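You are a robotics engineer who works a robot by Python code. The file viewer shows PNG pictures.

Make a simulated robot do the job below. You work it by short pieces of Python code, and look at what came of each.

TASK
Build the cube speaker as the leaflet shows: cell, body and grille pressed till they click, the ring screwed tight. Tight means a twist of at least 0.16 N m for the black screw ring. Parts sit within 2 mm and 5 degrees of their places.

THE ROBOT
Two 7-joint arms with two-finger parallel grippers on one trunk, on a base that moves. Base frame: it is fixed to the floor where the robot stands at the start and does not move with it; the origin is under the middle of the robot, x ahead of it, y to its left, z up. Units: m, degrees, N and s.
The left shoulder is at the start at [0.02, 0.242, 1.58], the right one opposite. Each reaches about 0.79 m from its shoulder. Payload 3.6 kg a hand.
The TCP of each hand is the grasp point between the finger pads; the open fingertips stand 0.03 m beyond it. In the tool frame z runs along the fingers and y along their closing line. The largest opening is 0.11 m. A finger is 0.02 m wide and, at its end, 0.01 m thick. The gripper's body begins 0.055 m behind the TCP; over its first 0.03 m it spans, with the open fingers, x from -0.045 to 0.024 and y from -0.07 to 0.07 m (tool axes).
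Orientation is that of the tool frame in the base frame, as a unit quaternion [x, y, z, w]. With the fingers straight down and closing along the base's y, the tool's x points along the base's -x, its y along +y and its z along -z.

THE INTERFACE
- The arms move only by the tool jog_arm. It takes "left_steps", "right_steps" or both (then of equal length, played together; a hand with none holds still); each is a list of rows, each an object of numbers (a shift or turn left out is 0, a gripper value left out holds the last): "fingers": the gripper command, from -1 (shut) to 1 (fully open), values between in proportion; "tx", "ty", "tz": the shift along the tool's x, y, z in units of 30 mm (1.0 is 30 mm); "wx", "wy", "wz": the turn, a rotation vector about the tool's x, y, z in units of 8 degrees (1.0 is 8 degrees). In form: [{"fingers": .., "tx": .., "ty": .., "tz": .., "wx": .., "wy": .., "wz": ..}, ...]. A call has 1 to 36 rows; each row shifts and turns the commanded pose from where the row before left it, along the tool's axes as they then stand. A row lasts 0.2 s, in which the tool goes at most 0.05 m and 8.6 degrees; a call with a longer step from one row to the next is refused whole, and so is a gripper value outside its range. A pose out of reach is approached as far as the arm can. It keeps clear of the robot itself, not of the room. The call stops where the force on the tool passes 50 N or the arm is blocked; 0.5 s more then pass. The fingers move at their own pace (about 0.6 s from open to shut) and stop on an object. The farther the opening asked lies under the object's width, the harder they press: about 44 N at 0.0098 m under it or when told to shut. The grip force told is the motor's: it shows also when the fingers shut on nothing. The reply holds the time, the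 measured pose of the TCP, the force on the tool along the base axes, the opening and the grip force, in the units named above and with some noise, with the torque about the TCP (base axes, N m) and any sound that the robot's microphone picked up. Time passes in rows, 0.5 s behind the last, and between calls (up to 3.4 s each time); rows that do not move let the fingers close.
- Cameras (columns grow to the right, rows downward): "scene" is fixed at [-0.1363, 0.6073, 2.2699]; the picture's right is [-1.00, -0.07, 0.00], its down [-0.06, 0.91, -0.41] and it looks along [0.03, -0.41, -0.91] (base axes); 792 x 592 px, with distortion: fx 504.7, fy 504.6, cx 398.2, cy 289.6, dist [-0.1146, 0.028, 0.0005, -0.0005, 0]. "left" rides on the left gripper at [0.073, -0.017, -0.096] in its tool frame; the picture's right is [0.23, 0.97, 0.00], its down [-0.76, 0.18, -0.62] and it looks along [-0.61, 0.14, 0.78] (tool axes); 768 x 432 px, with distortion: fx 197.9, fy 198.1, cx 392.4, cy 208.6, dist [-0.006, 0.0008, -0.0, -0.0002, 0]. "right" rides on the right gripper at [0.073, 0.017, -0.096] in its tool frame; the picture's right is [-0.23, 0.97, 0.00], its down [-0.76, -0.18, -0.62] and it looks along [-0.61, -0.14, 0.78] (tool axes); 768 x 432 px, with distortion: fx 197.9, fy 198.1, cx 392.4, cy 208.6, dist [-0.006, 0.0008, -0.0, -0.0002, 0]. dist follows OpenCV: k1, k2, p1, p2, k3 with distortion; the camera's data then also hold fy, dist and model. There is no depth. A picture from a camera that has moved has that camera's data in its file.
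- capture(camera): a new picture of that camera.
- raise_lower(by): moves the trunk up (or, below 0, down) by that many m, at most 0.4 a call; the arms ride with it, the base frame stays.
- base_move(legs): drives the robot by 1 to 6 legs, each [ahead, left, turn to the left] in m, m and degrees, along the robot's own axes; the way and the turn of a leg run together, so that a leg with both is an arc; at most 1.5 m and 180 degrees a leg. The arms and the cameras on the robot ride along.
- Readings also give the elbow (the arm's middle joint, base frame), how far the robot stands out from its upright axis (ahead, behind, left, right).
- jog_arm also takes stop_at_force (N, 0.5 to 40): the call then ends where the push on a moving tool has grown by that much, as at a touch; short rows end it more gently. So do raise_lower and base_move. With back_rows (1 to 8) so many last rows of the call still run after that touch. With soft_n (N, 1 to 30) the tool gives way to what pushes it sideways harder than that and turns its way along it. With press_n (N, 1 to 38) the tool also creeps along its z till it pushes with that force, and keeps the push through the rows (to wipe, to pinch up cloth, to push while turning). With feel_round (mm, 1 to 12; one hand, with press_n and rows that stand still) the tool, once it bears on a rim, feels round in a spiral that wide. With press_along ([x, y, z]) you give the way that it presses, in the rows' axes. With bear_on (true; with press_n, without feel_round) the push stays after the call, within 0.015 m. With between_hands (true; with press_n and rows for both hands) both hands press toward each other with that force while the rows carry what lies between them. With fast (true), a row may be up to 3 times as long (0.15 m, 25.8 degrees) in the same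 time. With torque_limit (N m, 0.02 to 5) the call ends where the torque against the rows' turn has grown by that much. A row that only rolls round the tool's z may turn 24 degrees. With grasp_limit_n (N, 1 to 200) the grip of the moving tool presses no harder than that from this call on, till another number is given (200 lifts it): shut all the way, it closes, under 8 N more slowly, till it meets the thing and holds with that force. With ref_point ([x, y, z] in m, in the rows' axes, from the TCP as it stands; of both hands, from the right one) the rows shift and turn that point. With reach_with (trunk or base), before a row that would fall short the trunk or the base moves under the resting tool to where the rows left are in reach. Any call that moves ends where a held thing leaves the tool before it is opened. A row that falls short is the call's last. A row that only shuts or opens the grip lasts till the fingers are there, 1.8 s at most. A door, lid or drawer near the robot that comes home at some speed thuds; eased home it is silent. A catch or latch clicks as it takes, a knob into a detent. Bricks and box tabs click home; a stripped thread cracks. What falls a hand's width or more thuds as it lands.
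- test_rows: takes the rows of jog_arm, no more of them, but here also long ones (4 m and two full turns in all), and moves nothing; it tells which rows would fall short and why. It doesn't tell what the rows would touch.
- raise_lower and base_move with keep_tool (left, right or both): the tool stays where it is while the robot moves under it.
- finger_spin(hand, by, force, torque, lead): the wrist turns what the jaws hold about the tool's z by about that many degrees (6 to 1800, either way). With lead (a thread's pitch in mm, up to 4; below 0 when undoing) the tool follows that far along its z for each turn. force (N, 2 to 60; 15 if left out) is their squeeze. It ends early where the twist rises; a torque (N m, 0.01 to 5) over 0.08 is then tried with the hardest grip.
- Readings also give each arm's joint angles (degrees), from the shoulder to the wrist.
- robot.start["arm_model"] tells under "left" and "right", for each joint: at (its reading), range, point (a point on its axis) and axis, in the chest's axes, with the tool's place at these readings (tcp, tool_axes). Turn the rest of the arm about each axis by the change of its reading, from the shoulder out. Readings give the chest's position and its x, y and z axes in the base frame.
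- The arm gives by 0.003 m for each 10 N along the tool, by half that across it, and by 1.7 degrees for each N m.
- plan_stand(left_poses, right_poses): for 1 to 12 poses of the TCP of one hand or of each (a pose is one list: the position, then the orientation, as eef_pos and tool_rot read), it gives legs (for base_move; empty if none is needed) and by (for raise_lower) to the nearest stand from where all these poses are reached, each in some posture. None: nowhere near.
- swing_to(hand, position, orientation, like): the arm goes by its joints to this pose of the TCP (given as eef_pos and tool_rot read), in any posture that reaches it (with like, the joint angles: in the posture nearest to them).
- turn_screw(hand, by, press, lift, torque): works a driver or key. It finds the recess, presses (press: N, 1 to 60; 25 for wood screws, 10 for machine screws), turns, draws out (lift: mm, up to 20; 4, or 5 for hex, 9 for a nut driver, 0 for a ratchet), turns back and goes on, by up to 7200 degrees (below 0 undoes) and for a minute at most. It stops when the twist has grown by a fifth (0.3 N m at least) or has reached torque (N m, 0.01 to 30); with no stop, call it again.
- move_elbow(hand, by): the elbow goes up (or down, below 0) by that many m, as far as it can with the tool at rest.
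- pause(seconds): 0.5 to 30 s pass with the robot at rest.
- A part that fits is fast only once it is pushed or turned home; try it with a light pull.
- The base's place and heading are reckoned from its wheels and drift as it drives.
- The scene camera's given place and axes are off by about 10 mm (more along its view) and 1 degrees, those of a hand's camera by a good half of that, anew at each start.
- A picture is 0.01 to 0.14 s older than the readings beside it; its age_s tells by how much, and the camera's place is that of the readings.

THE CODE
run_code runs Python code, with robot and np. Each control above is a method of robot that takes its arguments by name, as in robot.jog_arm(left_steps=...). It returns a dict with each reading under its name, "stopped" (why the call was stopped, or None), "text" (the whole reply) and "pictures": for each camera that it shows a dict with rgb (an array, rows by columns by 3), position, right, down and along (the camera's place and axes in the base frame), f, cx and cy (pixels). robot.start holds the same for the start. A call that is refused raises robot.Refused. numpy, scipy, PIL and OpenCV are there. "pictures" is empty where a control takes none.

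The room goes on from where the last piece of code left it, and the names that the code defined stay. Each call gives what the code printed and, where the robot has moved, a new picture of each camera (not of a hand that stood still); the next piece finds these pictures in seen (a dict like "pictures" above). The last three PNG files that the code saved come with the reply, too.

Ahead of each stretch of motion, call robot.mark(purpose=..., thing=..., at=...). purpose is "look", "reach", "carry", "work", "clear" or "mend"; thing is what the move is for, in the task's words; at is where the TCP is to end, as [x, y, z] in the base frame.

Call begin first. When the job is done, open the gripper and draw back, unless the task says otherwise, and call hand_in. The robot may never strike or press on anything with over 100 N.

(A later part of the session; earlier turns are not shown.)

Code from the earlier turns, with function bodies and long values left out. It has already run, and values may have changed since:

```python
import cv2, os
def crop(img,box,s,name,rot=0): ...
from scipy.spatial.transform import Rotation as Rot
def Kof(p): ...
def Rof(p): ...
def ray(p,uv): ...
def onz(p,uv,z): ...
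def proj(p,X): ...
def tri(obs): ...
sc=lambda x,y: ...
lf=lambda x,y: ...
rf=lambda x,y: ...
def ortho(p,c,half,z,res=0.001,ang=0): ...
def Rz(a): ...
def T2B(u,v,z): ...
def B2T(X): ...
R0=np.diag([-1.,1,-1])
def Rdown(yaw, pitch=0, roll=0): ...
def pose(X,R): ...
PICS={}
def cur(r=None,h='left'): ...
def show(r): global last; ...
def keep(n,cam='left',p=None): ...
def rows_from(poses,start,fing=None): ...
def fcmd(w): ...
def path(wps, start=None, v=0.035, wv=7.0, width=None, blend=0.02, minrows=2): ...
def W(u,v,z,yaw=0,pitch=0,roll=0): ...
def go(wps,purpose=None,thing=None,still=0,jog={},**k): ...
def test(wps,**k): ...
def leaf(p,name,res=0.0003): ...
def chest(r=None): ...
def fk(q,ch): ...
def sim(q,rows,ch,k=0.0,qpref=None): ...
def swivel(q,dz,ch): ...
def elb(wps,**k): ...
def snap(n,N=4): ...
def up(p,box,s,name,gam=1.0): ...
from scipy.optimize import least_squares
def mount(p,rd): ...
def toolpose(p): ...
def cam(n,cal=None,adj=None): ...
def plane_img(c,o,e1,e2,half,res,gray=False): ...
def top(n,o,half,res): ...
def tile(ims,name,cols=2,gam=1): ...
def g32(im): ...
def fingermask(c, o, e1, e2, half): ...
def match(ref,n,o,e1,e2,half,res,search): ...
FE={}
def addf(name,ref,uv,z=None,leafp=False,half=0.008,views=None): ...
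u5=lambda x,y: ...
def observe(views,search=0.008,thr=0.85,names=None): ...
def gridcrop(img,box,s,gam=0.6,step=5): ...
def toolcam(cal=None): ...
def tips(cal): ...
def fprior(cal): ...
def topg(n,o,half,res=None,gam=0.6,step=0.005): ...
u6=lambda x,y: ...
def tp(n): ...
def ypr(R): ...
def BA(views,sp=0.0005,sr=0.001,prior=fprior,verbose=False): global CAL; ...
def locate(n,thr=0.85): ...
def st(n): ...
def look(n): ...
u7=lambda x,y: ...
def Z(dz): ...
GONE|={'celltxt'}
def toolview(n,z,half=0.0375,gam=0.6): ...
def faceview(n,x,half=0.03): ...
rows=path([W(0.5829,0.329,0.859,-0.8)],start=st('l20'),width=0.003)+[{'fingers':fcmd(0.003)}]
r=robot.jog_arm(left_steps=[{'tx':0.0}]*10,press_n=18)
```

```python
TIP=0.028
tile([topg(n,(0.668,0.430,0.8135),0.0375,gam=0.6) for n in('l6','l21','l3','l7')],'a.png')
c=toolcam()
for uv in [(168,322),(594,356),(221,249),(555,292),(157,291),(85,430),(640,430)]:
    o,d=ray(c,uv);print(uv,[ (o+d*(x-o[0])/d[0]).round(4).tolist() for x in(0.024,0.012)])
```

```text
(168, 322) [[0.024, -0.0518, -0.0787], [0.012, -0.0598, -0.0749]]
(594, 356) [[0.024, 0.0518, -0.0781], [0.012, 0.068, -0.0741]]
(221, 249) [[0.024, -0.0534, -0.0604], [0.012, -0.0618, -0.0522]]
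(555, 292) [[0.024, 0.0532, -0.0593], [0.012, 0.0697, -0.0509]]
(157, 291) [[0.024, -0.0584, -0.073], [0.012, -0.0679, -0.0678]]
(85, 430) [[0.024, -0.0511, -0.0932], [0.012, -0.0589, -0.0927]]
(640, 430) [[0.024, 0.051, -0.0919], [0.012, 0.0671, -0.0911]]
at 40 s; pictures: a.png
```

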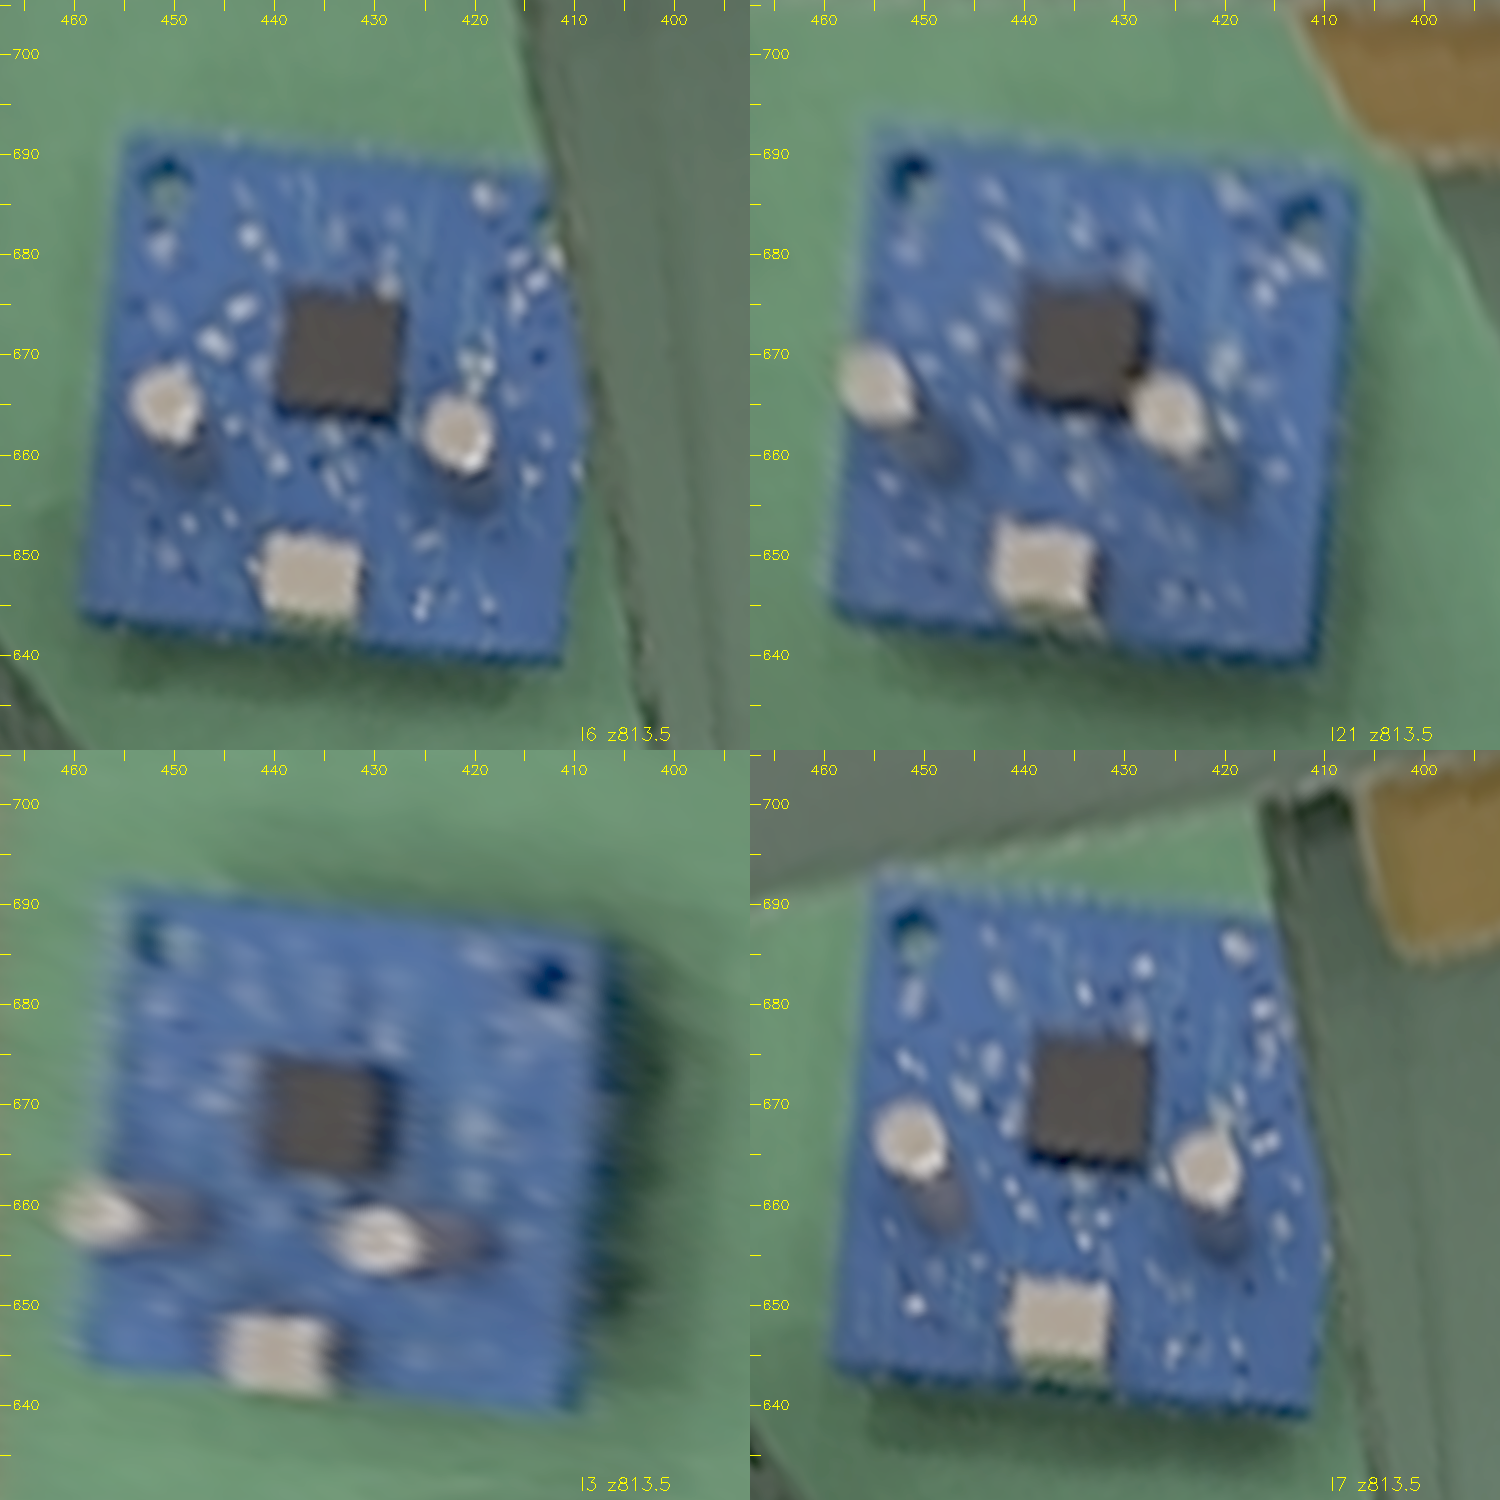

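```python
def stl(n,load=0.0):
    X,R=st(n);return X-np.array([0,0,0.0004*load]),R
w=[W(0.5834,0.328,0.882,-1),W(0.6656,0.433,0.882,-5.2),W(0.6656,0.433,0.860,-5.2)]
elb(w)
rows=path(w,start=stl('l21',17),v=0.03,blend=0.018)
for d in rows[1:]: d['fingers']=fcmd(0.061)
robot.mark(purpose='reach',thing='board',at=list(map(float,w[-1][0])))
r=robot.jog_arm(left_steps=rows,grasp_limit_n=200);show(r)
look('l22')
tile([topg('l22',(0.668,0.433,0.814),0.0375,gam=0.6),topg('l22',(0.585,0.329,0.828),0.0375,gam=0.5)],'b.png')
```

```text
elbow max v 0.408 q [  6.  32.  -6.  74.  61. -93.  20.]
time: 42.1 | left_wrist_force: [-0.3, 0.1, -0.2] | left_wrist_torque: [0.02, -0.01, 0.0] | left_gripper_width: 0.0612 | left_finger_force: 0.0 | left_joint angles: [5.6, 32.7, -6.2, 74.4, 61.8, -93.0, 20.6] | left joints allow a turn about the tool's z of: [200.0, -250.0]
  TCP(uvz) [0.6647 0.4344 0.86  ] ypr [-4.77  0.05 -0.15] elbow [0.388 0.408 1.135] chest [ 0.313 -0.     1.398] base [0.1958, -0.2356, -50.9]
l22 pos sd [0. 0. 0.] ['stopped', 'text', 'taken', 'pictures']
l22 at [0.6635 0.4336 0.8604] [-4.71  0.1  -0.1 ] adj [-0.4   0.23  1.  ] [0.02 0.01 0.06] n 9 med err 0.2
at 42 s; pictures: scene, left, b.png
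```

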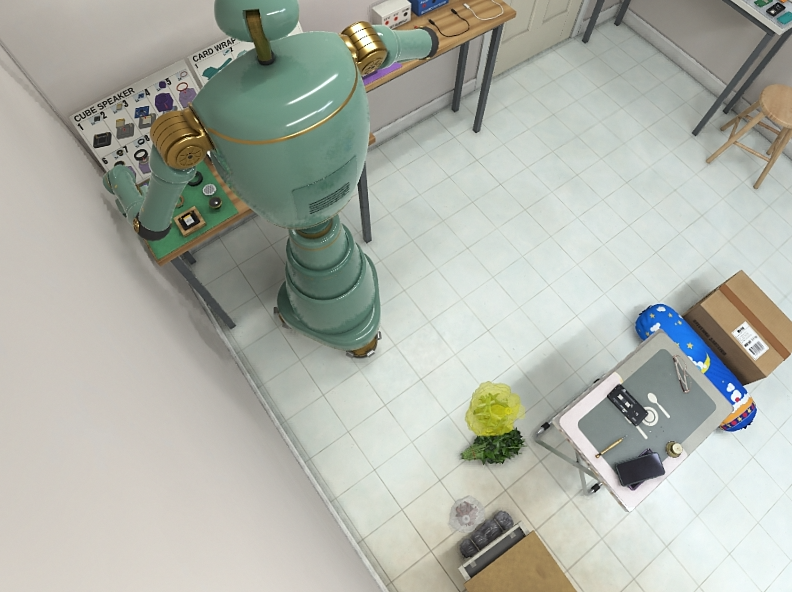

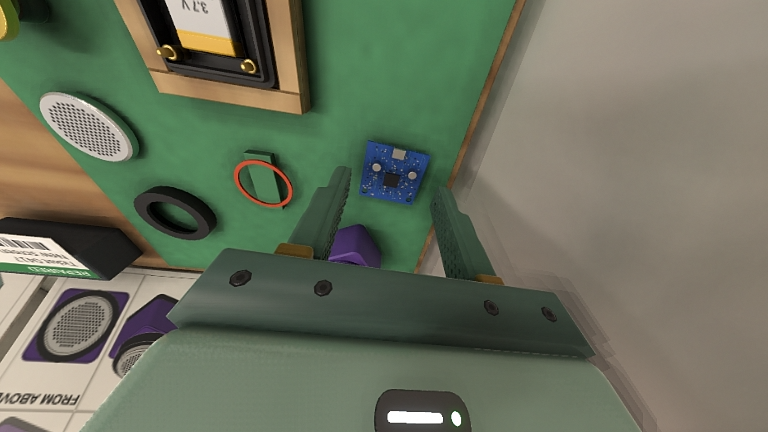

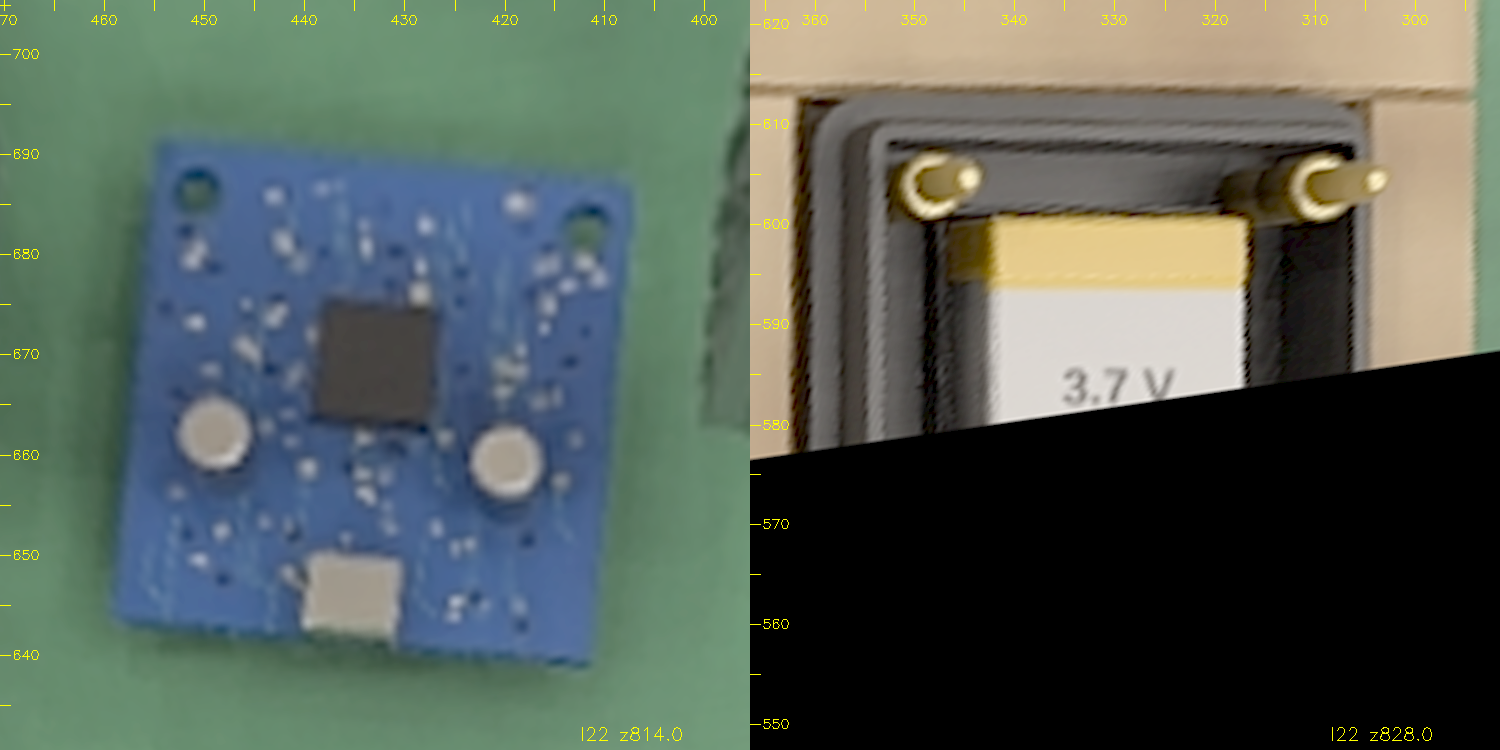

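```python
addf('chip','l22',proj(cam('l22'),[0.6715,0.4435,0.8143])[0],0.8143,half=0.005)
addf('chip2','l22',proj(cam('l22'),[0.681,0.4165,0.8143])[0],0.8143,half=0.005)
observe(['l6','l7','l21','l22'],0.002,0.7,names=['chip','chip2'])
for k in('chip','chip2'): print(k,list(FE[k]['obs']),tri([(cam(n),uv) for n,uv in FE[k]['obs'].items()]))
FE.pop('chip');FE.pop('chip2')
r=go([W(0.6652,0.4333,0.8384,-5.45)],'reach','board',start=st('l22'),v=0.012)
look('l23')
```

```text
chip ['l22', 'l6', 'l7', 'l21'] (array([0.6718, 0.4435, 0.8141]), [0.0002, 0.0001, 0.0, 0.0002])
chip2 ['l22', 'l6', 'l7', 'l21'] (array([0.681 , 0.4166, 0.8143]), [0.0001, 0.0001, 0.0002, 0.0001])
time: 43.3 | left_wrist_force: [0.2, -0.3, -0.2] | left_wrist_torque: [-0.01, 0.0, 0.02] | left_gripper_width: 0.0612 | left_finger_force: 0.1 | left_joint angles: [7.8, 31.2, -7.9, 67.9, 59.0, -87.6, 15.7] | left joints allow a turn about the tool's z of: [190.0, -250.0]
  TCP(uvz) [0.6677 0.4331 0.8372] ypr [-5.69  0.05 -0.15] elbow [0.398 0.399 1.13 ] chest [ 0.313 -0.     1.398] base [0.1958, -0.2356, -50.9]
l23 pos sd [0. 0. 0.] ['stopped', 'text', 'taken', 'pictures']
l23 at [0.6659 0.433  0.8374] [-5.77  0.15 -0.11] adj [-0.36  0.18 -1.09] [ 0.2  -0.01 -0.02] n 6 med err 0.52
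at 43 s; pictures: scene, left
```

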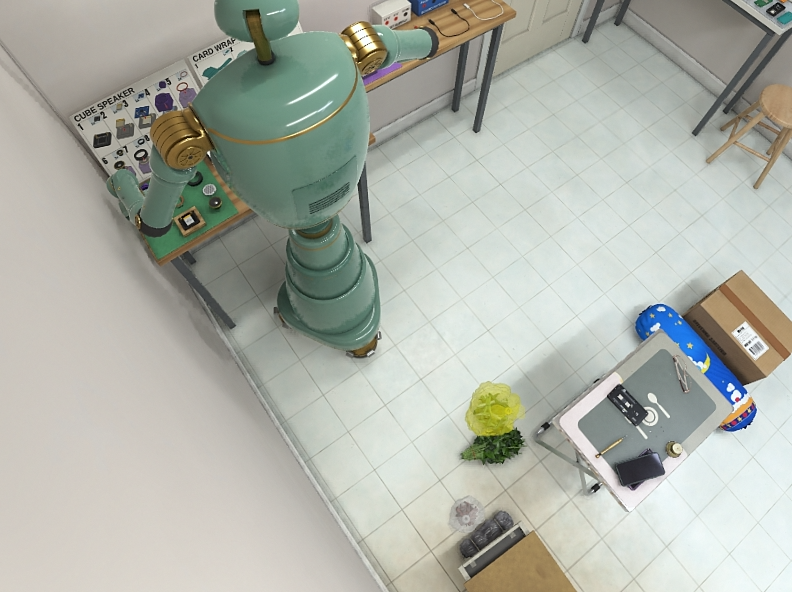

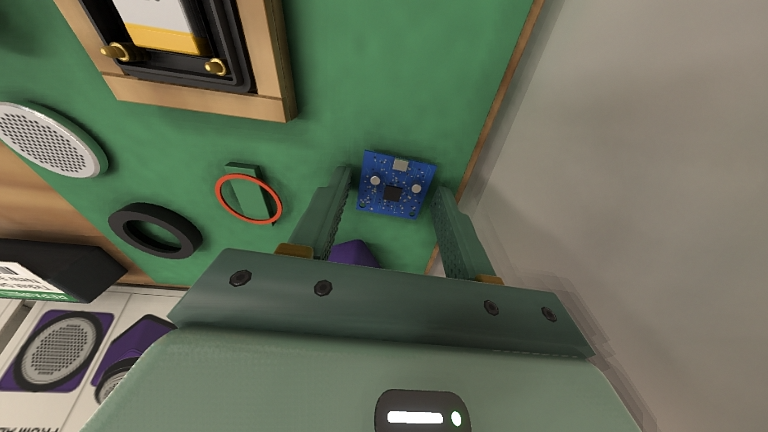

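```python
r=robot.jog_arm(left_steps=[{'fingers':-1.0}],grasp_limit_n=16);show(r)
look('l24')
def toolg(n,z,half=0.0375,gam=0.6,o=(0,0)):
    c=toolcam();c['rgb']=PICS[n]['rgb'];res=half/375
    im=(255*(plane_img(c,(o[0],o[1],z),(0,-1,0),(1,0,0),half,res)/255.)**gam).astype(np.uint8).copy()
    for k in range(-60,61,5):
        X=int(374.5-(k*1e-3-o[1])/res);cv2.line(im,(X,0),(X,10),(255,255,0),1)
        Y=int(374.5+(k*1e-3-o[0])/res);cv2.line(im,(0,Y),(10,Y),(255,255,0),1)
        if k%10==0: cv2.putText(im,str(k),(X-8,24),0,0.45,(255,255,0),1);cv2.putText(im,str(k),(12,Y+4),0,0.45,(255,255,0),1)
    return im
tile([toolg('l23',0.0236),toolg('l24',0.0236)],'b.png')
```

```text
time: 45.0 | left_wrist_force: [-0.1, -0.7, -0.5] | left_mean force: [0.04, -0.06, 0.18] | left_wrist_torque: [0.03, 0.0, -0.05] | left_gripper_width: 0.0473 | left_finger_force: 13.4 | left_joint angles: [7.9, 31.2, -7.9, 67.8, 59.1, -87.7, 15.7] | left joints allow a turn about the tool's z of: [190.0, -250.0]
  TCP(uvz) [0.668  0.4329 0.8373] ypr [-5.69  0.15 -0.21] elbow [0.398 0.399 1.13 ] chest [ 0.313 -0.     1.398] base [0.1958, -0.2356, -50.9]
l24 pos sd [0. 0. 0.] ['stopped', 'text', 'taken', 'pictures']
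l24 at [0.6662 0.4331 0.8362] [-5.76  0.21 -0.3 ] adj [-0.39  0.37 -2.55] [ 0.02 -0.    0.02] n 6 med err 0.4
at 45 s; pictures: scene, left, b.png
```

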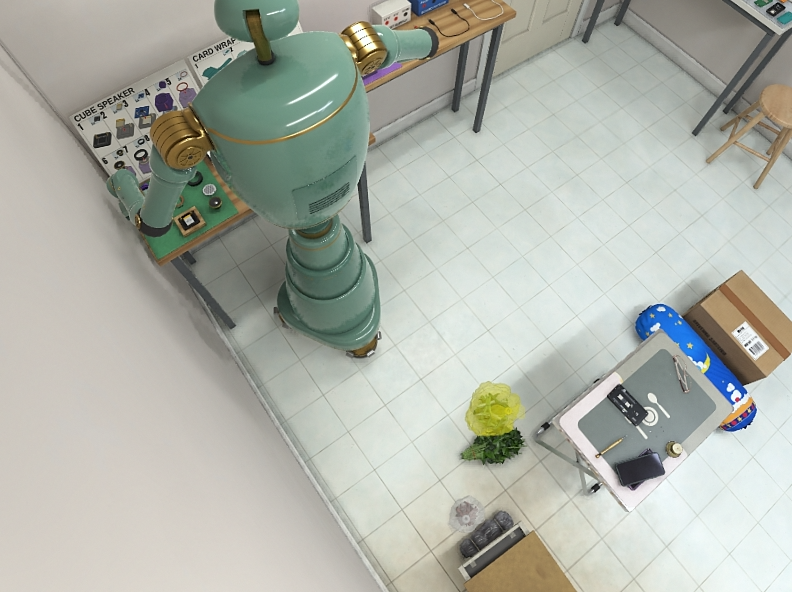

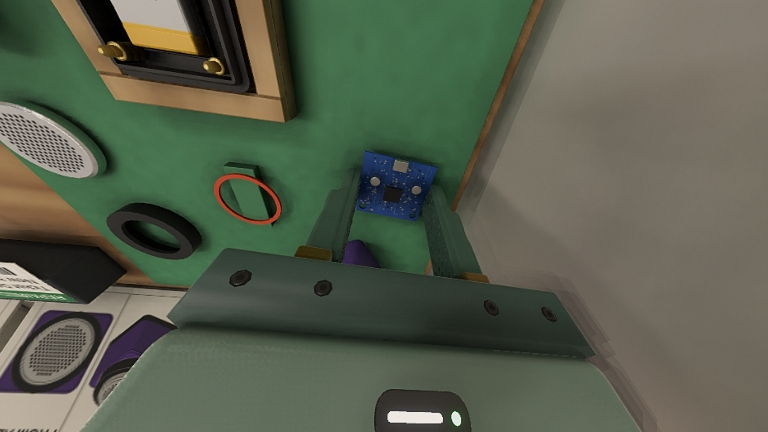

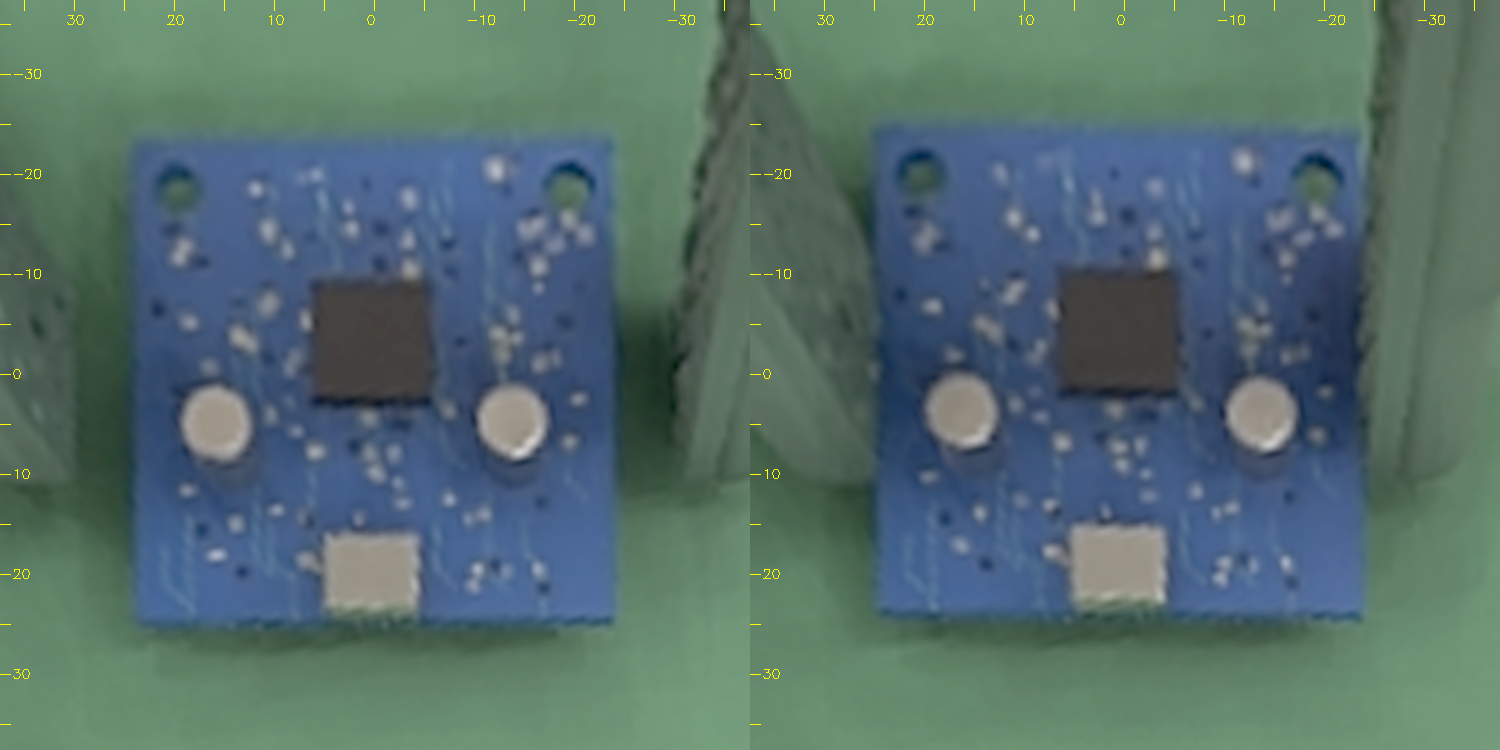

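```python
GONE|={'usb','t13','brd','brd2'}
X,R=st('l23');X=X+np.array([0,0,0.0002])
r=go([W(0.666,0.433,0.879,-5.7),W(0.5845,0.3287,0.879,-0.7),W(0.5845,0.3287,0.865,-0.7)],'carry','board',start=(X,R),v=0.025,blend=0.012)
look('l25')
# board pose in the hand by photometric fit of its top face
def boardfit(n,x0=np.zeros(6)):
    ca=cam('l22');Rb=Rz(-5.45);cb=np.array([0.6652,0.4333,0.8142])
    a=np.arange(-0.0235,0.0236,0.0004);A,B=np.meshgrid(a,a);Pl=np.c_[A.ravel(),B.ravel(),0*A.ravel()]
    m=np.ones(len(Pl),bool)
    for (u,v,rr) in [(0.663,0.449,0.008),(0.660,0.420,0.008),(0.647,0.435,0.009),(0.670,0.433,0.011),(0.6864,0.4506,0.0035),(0.6826,0.4117,0.0035)]:
        q=Rb.T@(np.array([u,v,0.8142])-cb);m&=np.linalg.norm(Pl-q,axis=1)>rr
    m&=(np.abs(Pl[:,:2]).max(1)<0.0225);Pl=Pl[m]
    from scipy.ndimage import map_coordinates
    def G(im):
        g=im[...,0].astype(np.float32);return cv2.GaussianBlur(g,(0,0),0.8)-cv2.GaussianBlur(g,(0,0),3)
    ga,gb=G(ca['rgb']),G(PICS[n]['rgb'])
    Pl=Pl[np.abs(Pl[:,:2]).max(1)<0.0205]
    ia=map_coordinates(ga,proj(ca,Pl@Rb.T+cb)[:,::-1].T,order=3);ia/=ia.std()
    c=toolcam()
    def T(x,Pp): return Pp@(Rot.from_rotvec(x[3:]).as_matrix()@R0).T+np.array([0,0,0.023])+x[:3]
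    def f(x):
        ib=map_coordinates(gb,proj(c,T(x,Pl))[:,::-1].T,order=3);return ib/ib.std()-ia
    s=least_squares(f,x0,x_scale=[1e-3]*3+[0.03]*3,diff_step=None,loss='soft_l1')
    H=np.array([Rb.T@(np.array([u,v,0.8142])-cb) for u,v in[(0.6864,0.4506),(0.6826,0.4117)]])
    print(n,'t',(s.x[:3]*1000).round(2),'rot',np.degrees(s.x[3:]).round(2),'rms',s.fun.std().round(2),'holes',T(s.x,H).tolist())
    return T(s.x,H),s.x
boardfit('l23');boardfit('l24');H,xb=boardfit('l25')
X,R=tp('l25');print(H@R.T+X)
tile([toolg('l25',0.0225),topg('l25',(0.585,0.329,0.8345),0.0375)],'b.png')
```

```text
time: 47.3 | left_wrist_force: [-0.2, 0.2, -0.6] | left_wrist_torque: [0.03, 0.01, -0.03] | left_gripper_width: 0.0473 | left_finger_force: 13.0 | left_joint angles: [-11.5, 27.0, -8.0, 100.3, 54.5, -99.1, 42.9] | left joints allow a turn about the tool's z of: [240.0, -110.0]
  TCP(uvz) [0.5861 0.3292 0.865 ] ypr [-0.42 -0.57  0.14] elbow [0.306 0.382 1.117] chest [ 0.313 -0.     1.397] base [0.1958, -0.2356, -50.9]
l25 pos sd [0. 0. 0.] ['stopped', 'text', 'taken', 'pictures']
l25 at [0.585  0.3291 0.8646] [-0.52 -0.42  0.07] adj [-0.41 -0.55  0.05] [ 0.01  0.02 -0.13] n 11 med err 0.12
l23 t [0.74 0.26 0.35] rot [ 0.14  0.15 -0.23] rms 0.26 holes [[-0.018642884801495722, 0.019574014089406965, 0.02344516613711975], [-0.018713306818852565, -0.019510965489319056, 0.02334815031345915]]
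l24 t [ 0.44  0.44 -0.67] rot [-1.25  0.06 -0.12] rms 0.27 holes [[-0.018976685443133506, 0.01971449339592809, 0.021933491942802526], [-0.018969552855344022, -0.01936141132063684, 0.022784150339651747]]
l25 t [ 0.52  0.42 -0.8 ] rot [-1.1   0.28 -0.11] rms 0.36 holes [[-0.01890205676766601, 0.01969159086396299, 0.021927369972755135], [-0.018888477095518774, -0.01938637217385007, 0.0226774502403398]]
[[0.6043 0.3487 0.8429]
 [0.6039 0.3096 0.8421]]
at 47 s; pictures: scene, left, b.png
```

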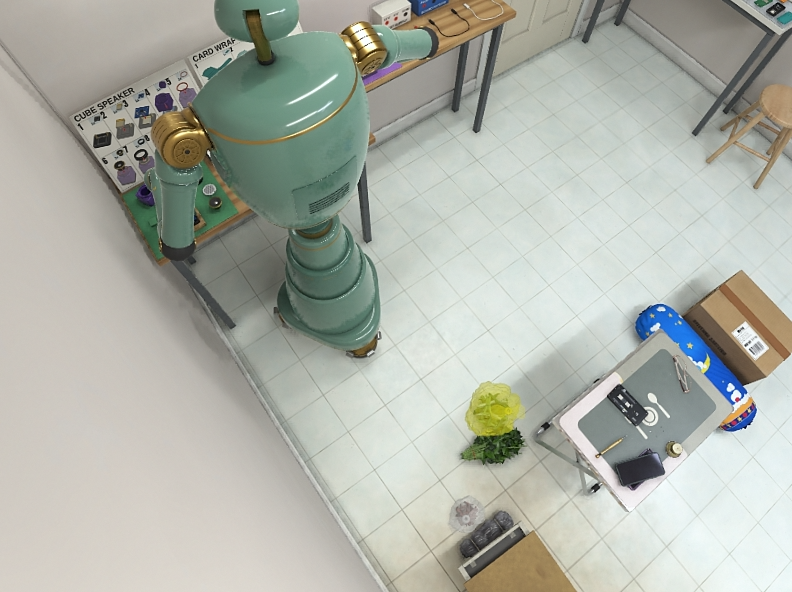

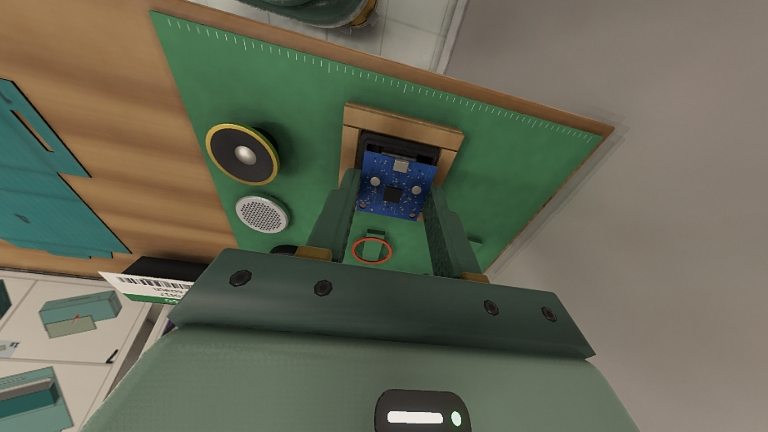

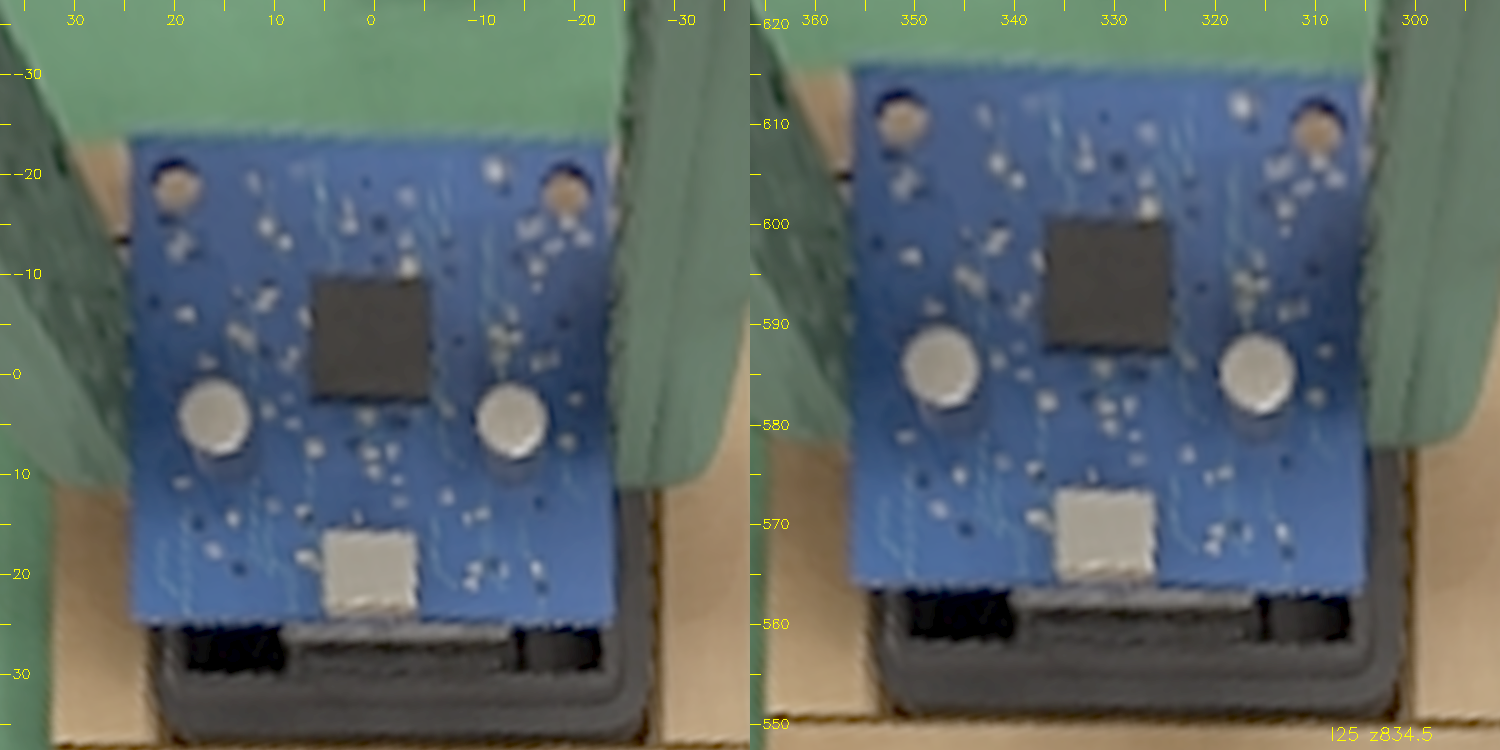

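```python
r=go([W(0.5848,0.3287,0.860,-0.6),W(0.5848,0.3287,0.8515,-0.6)],'carry','board',start=st('l25'),v=0.002,blend=0.001,jog=dict(stop_at_force=2.5))
look('l26');H,xb=boardfit('l26',xb)
X,R=tp('l26');print(H@R.T+X)
tile([toolg('l26',0.0225),topg('l26',(0.585,0.329,0.833),0.0375)],'b.png')
```

```text
time: 49.2 | left_wrist_force: [-0.4, 1.1, 0.9] | left_wrist_torque: [-0.01, 0.0, -0.01] | left_gripper_width: 0.0473 | left_finger_force: 13.6 | left_joint angles: [-10.7, 26.6, -8.6, 97.8, 53.8, -97.8, 41.8] | left joints allow a turn about the tool's z of: [240.0, -110.0] | stopped in row 7 (left hand): the force on the tool changed by as much as was asked; the commanded pose now lies on the row's line, as far along as the tool got
  TCP(uvz) [0.5859 0.3288 0.8553] ypr [-0.41  0.21 -0.1 ] elbow [0.311 0.379 1.115] chest [ 0.313 -0.     1.397] base [0.1958, -0.2356, -50.9]
l26 pos sd [0. 0. 0.] ['stopped', 'text', 'taken', 'pictures']
l26 at [0.585  0.3291 0.8551] [-0.45  0.32 -0.03] adj [ 1.11  0.87 -0.72] [ 0.01 -0.01 -0.06] n 11 med err 0.14
l26 t [ 0.59  0.4  -0.88] rot [-1.11  0.57 -0.15] rms 0.34 holes [[-0.01882211599821184, 0.019683014159586662, 0.021938541595186302], [-0.018830136724480997, -0.01939480824297649, 0.022695992545204727]]
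[[0.6039 0.3487 0.8331]
 [0.6036 0.3096 0.8324]]
at 49 s; pictures: scene, left, b.png
```

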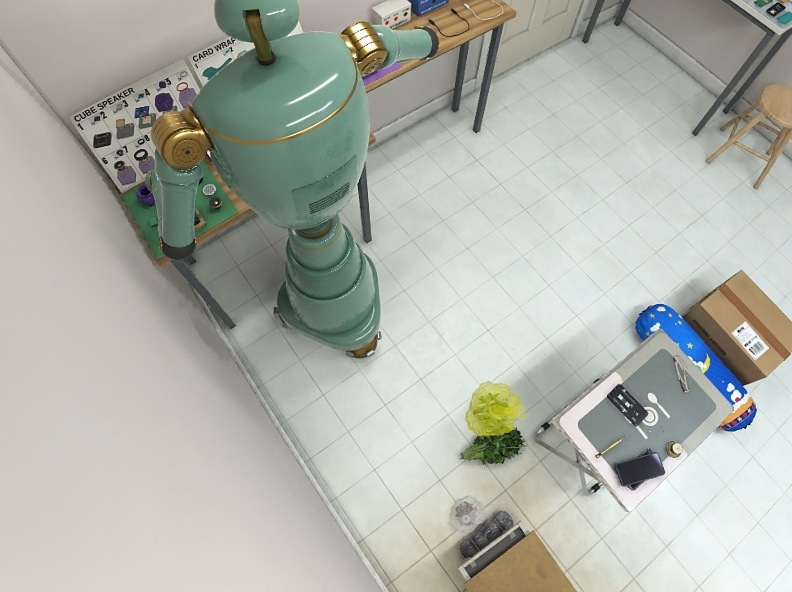

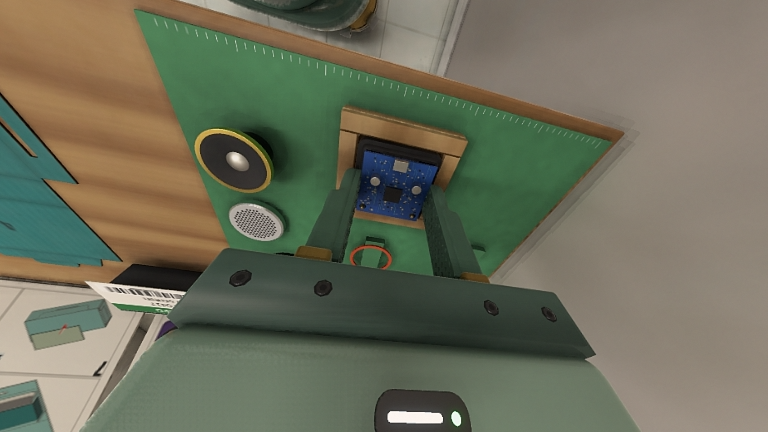

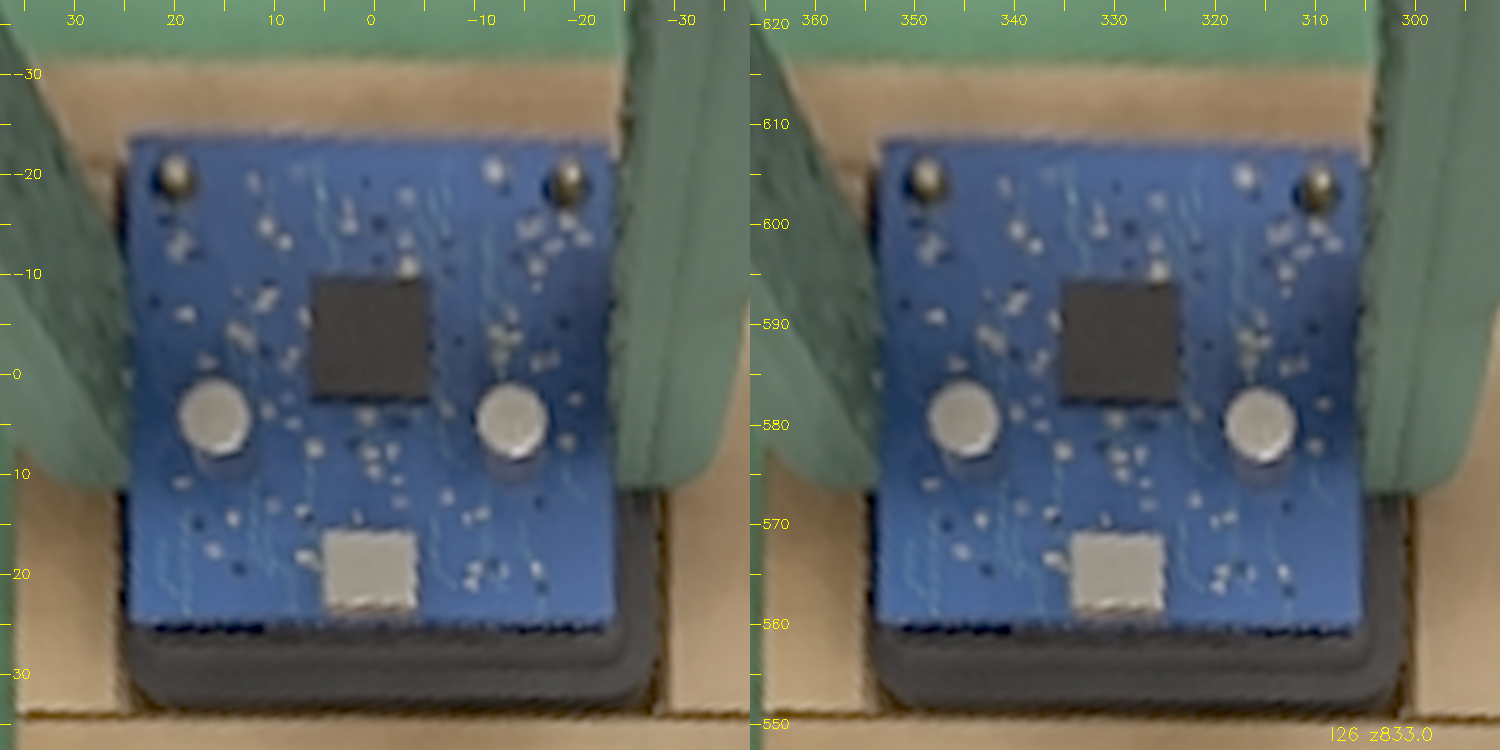

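```python
robot.mark(purpose='clear',thing='board',at=list(map(float,T2B(0.585,0.329,0.8555))))
r=robot.jog_arm(left_steps=[{'fingers':fcmd(0.062),'tz':-0.0004/0.03},{'fingers':fcmd(0.062)}],grasp_limit_n=200);show(r)
look('l27');H,xb2=boardfit('l27',xb+np.array([0,0,0.004,0.02,0,0]))
X,R=tp('l27');print(H@R.T+X)
tile([topg('l27',(0.585,0.329,0.8296),0.0375),topg('l22',(0.765,0.415,0.8055),0.06),topg('l1',(0.765,0.415,0.8055),0.06),topg('l3',(0.765,0.415,0.8055),0.06)],'a.png')
tile([topg(n,(0.765,0.415,z),0.06) for z in(0.845,0.853) for n in('l1','l3')],'b.png')
```

```text
time: 50.0 | left_wrist_force: [0.9, 0.0, -0.7] | left_wrist_torque: [0.04, 0.0, -0.01] | left_gripper_width: 0.0624 | left_finger_force: 0.1 | left_joint angles: [-10.8, 26.6, -8.7, 98.0, 53.8, -97.9, 42.0] | left joints allow a turn about the tool's z of: [240.0, -110.0]
  TCP(uvz) [0.5848 0.3278 0.8548] ypr [-0.31  0.26  0.01] elbow [0.311 0.379 1.115] chest [ 0.313 -0.     1.397] base [0.1958, -0.2356, -50.9]
l27 pos sd [0. 0. 0.] ['stopped', 'text', 'taken', 'pictures']
l27 at [0.5846 0.3283 0.8554] [-0.44  0.2  -0.03] adj [0.5  0.29 0.05] [ 0.01 -0.   -0.08] n 12 med err 0.26
l27 t [0.03 1.48 2.46] rot [ 0.28  0.22 -0.23] rms 0.34 holes [[-0.0193550332569737, 0.020796478368951328, 0.025624696014903407], [-0.019422201945373776, -0.018288174434711237, 0.025436537612352192]]
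[[0.604  0.3489 0.8297]
 [0.6038 0.3098 0.8299]]
at 50 s; pictures: scene, left, a.png, b.png
```

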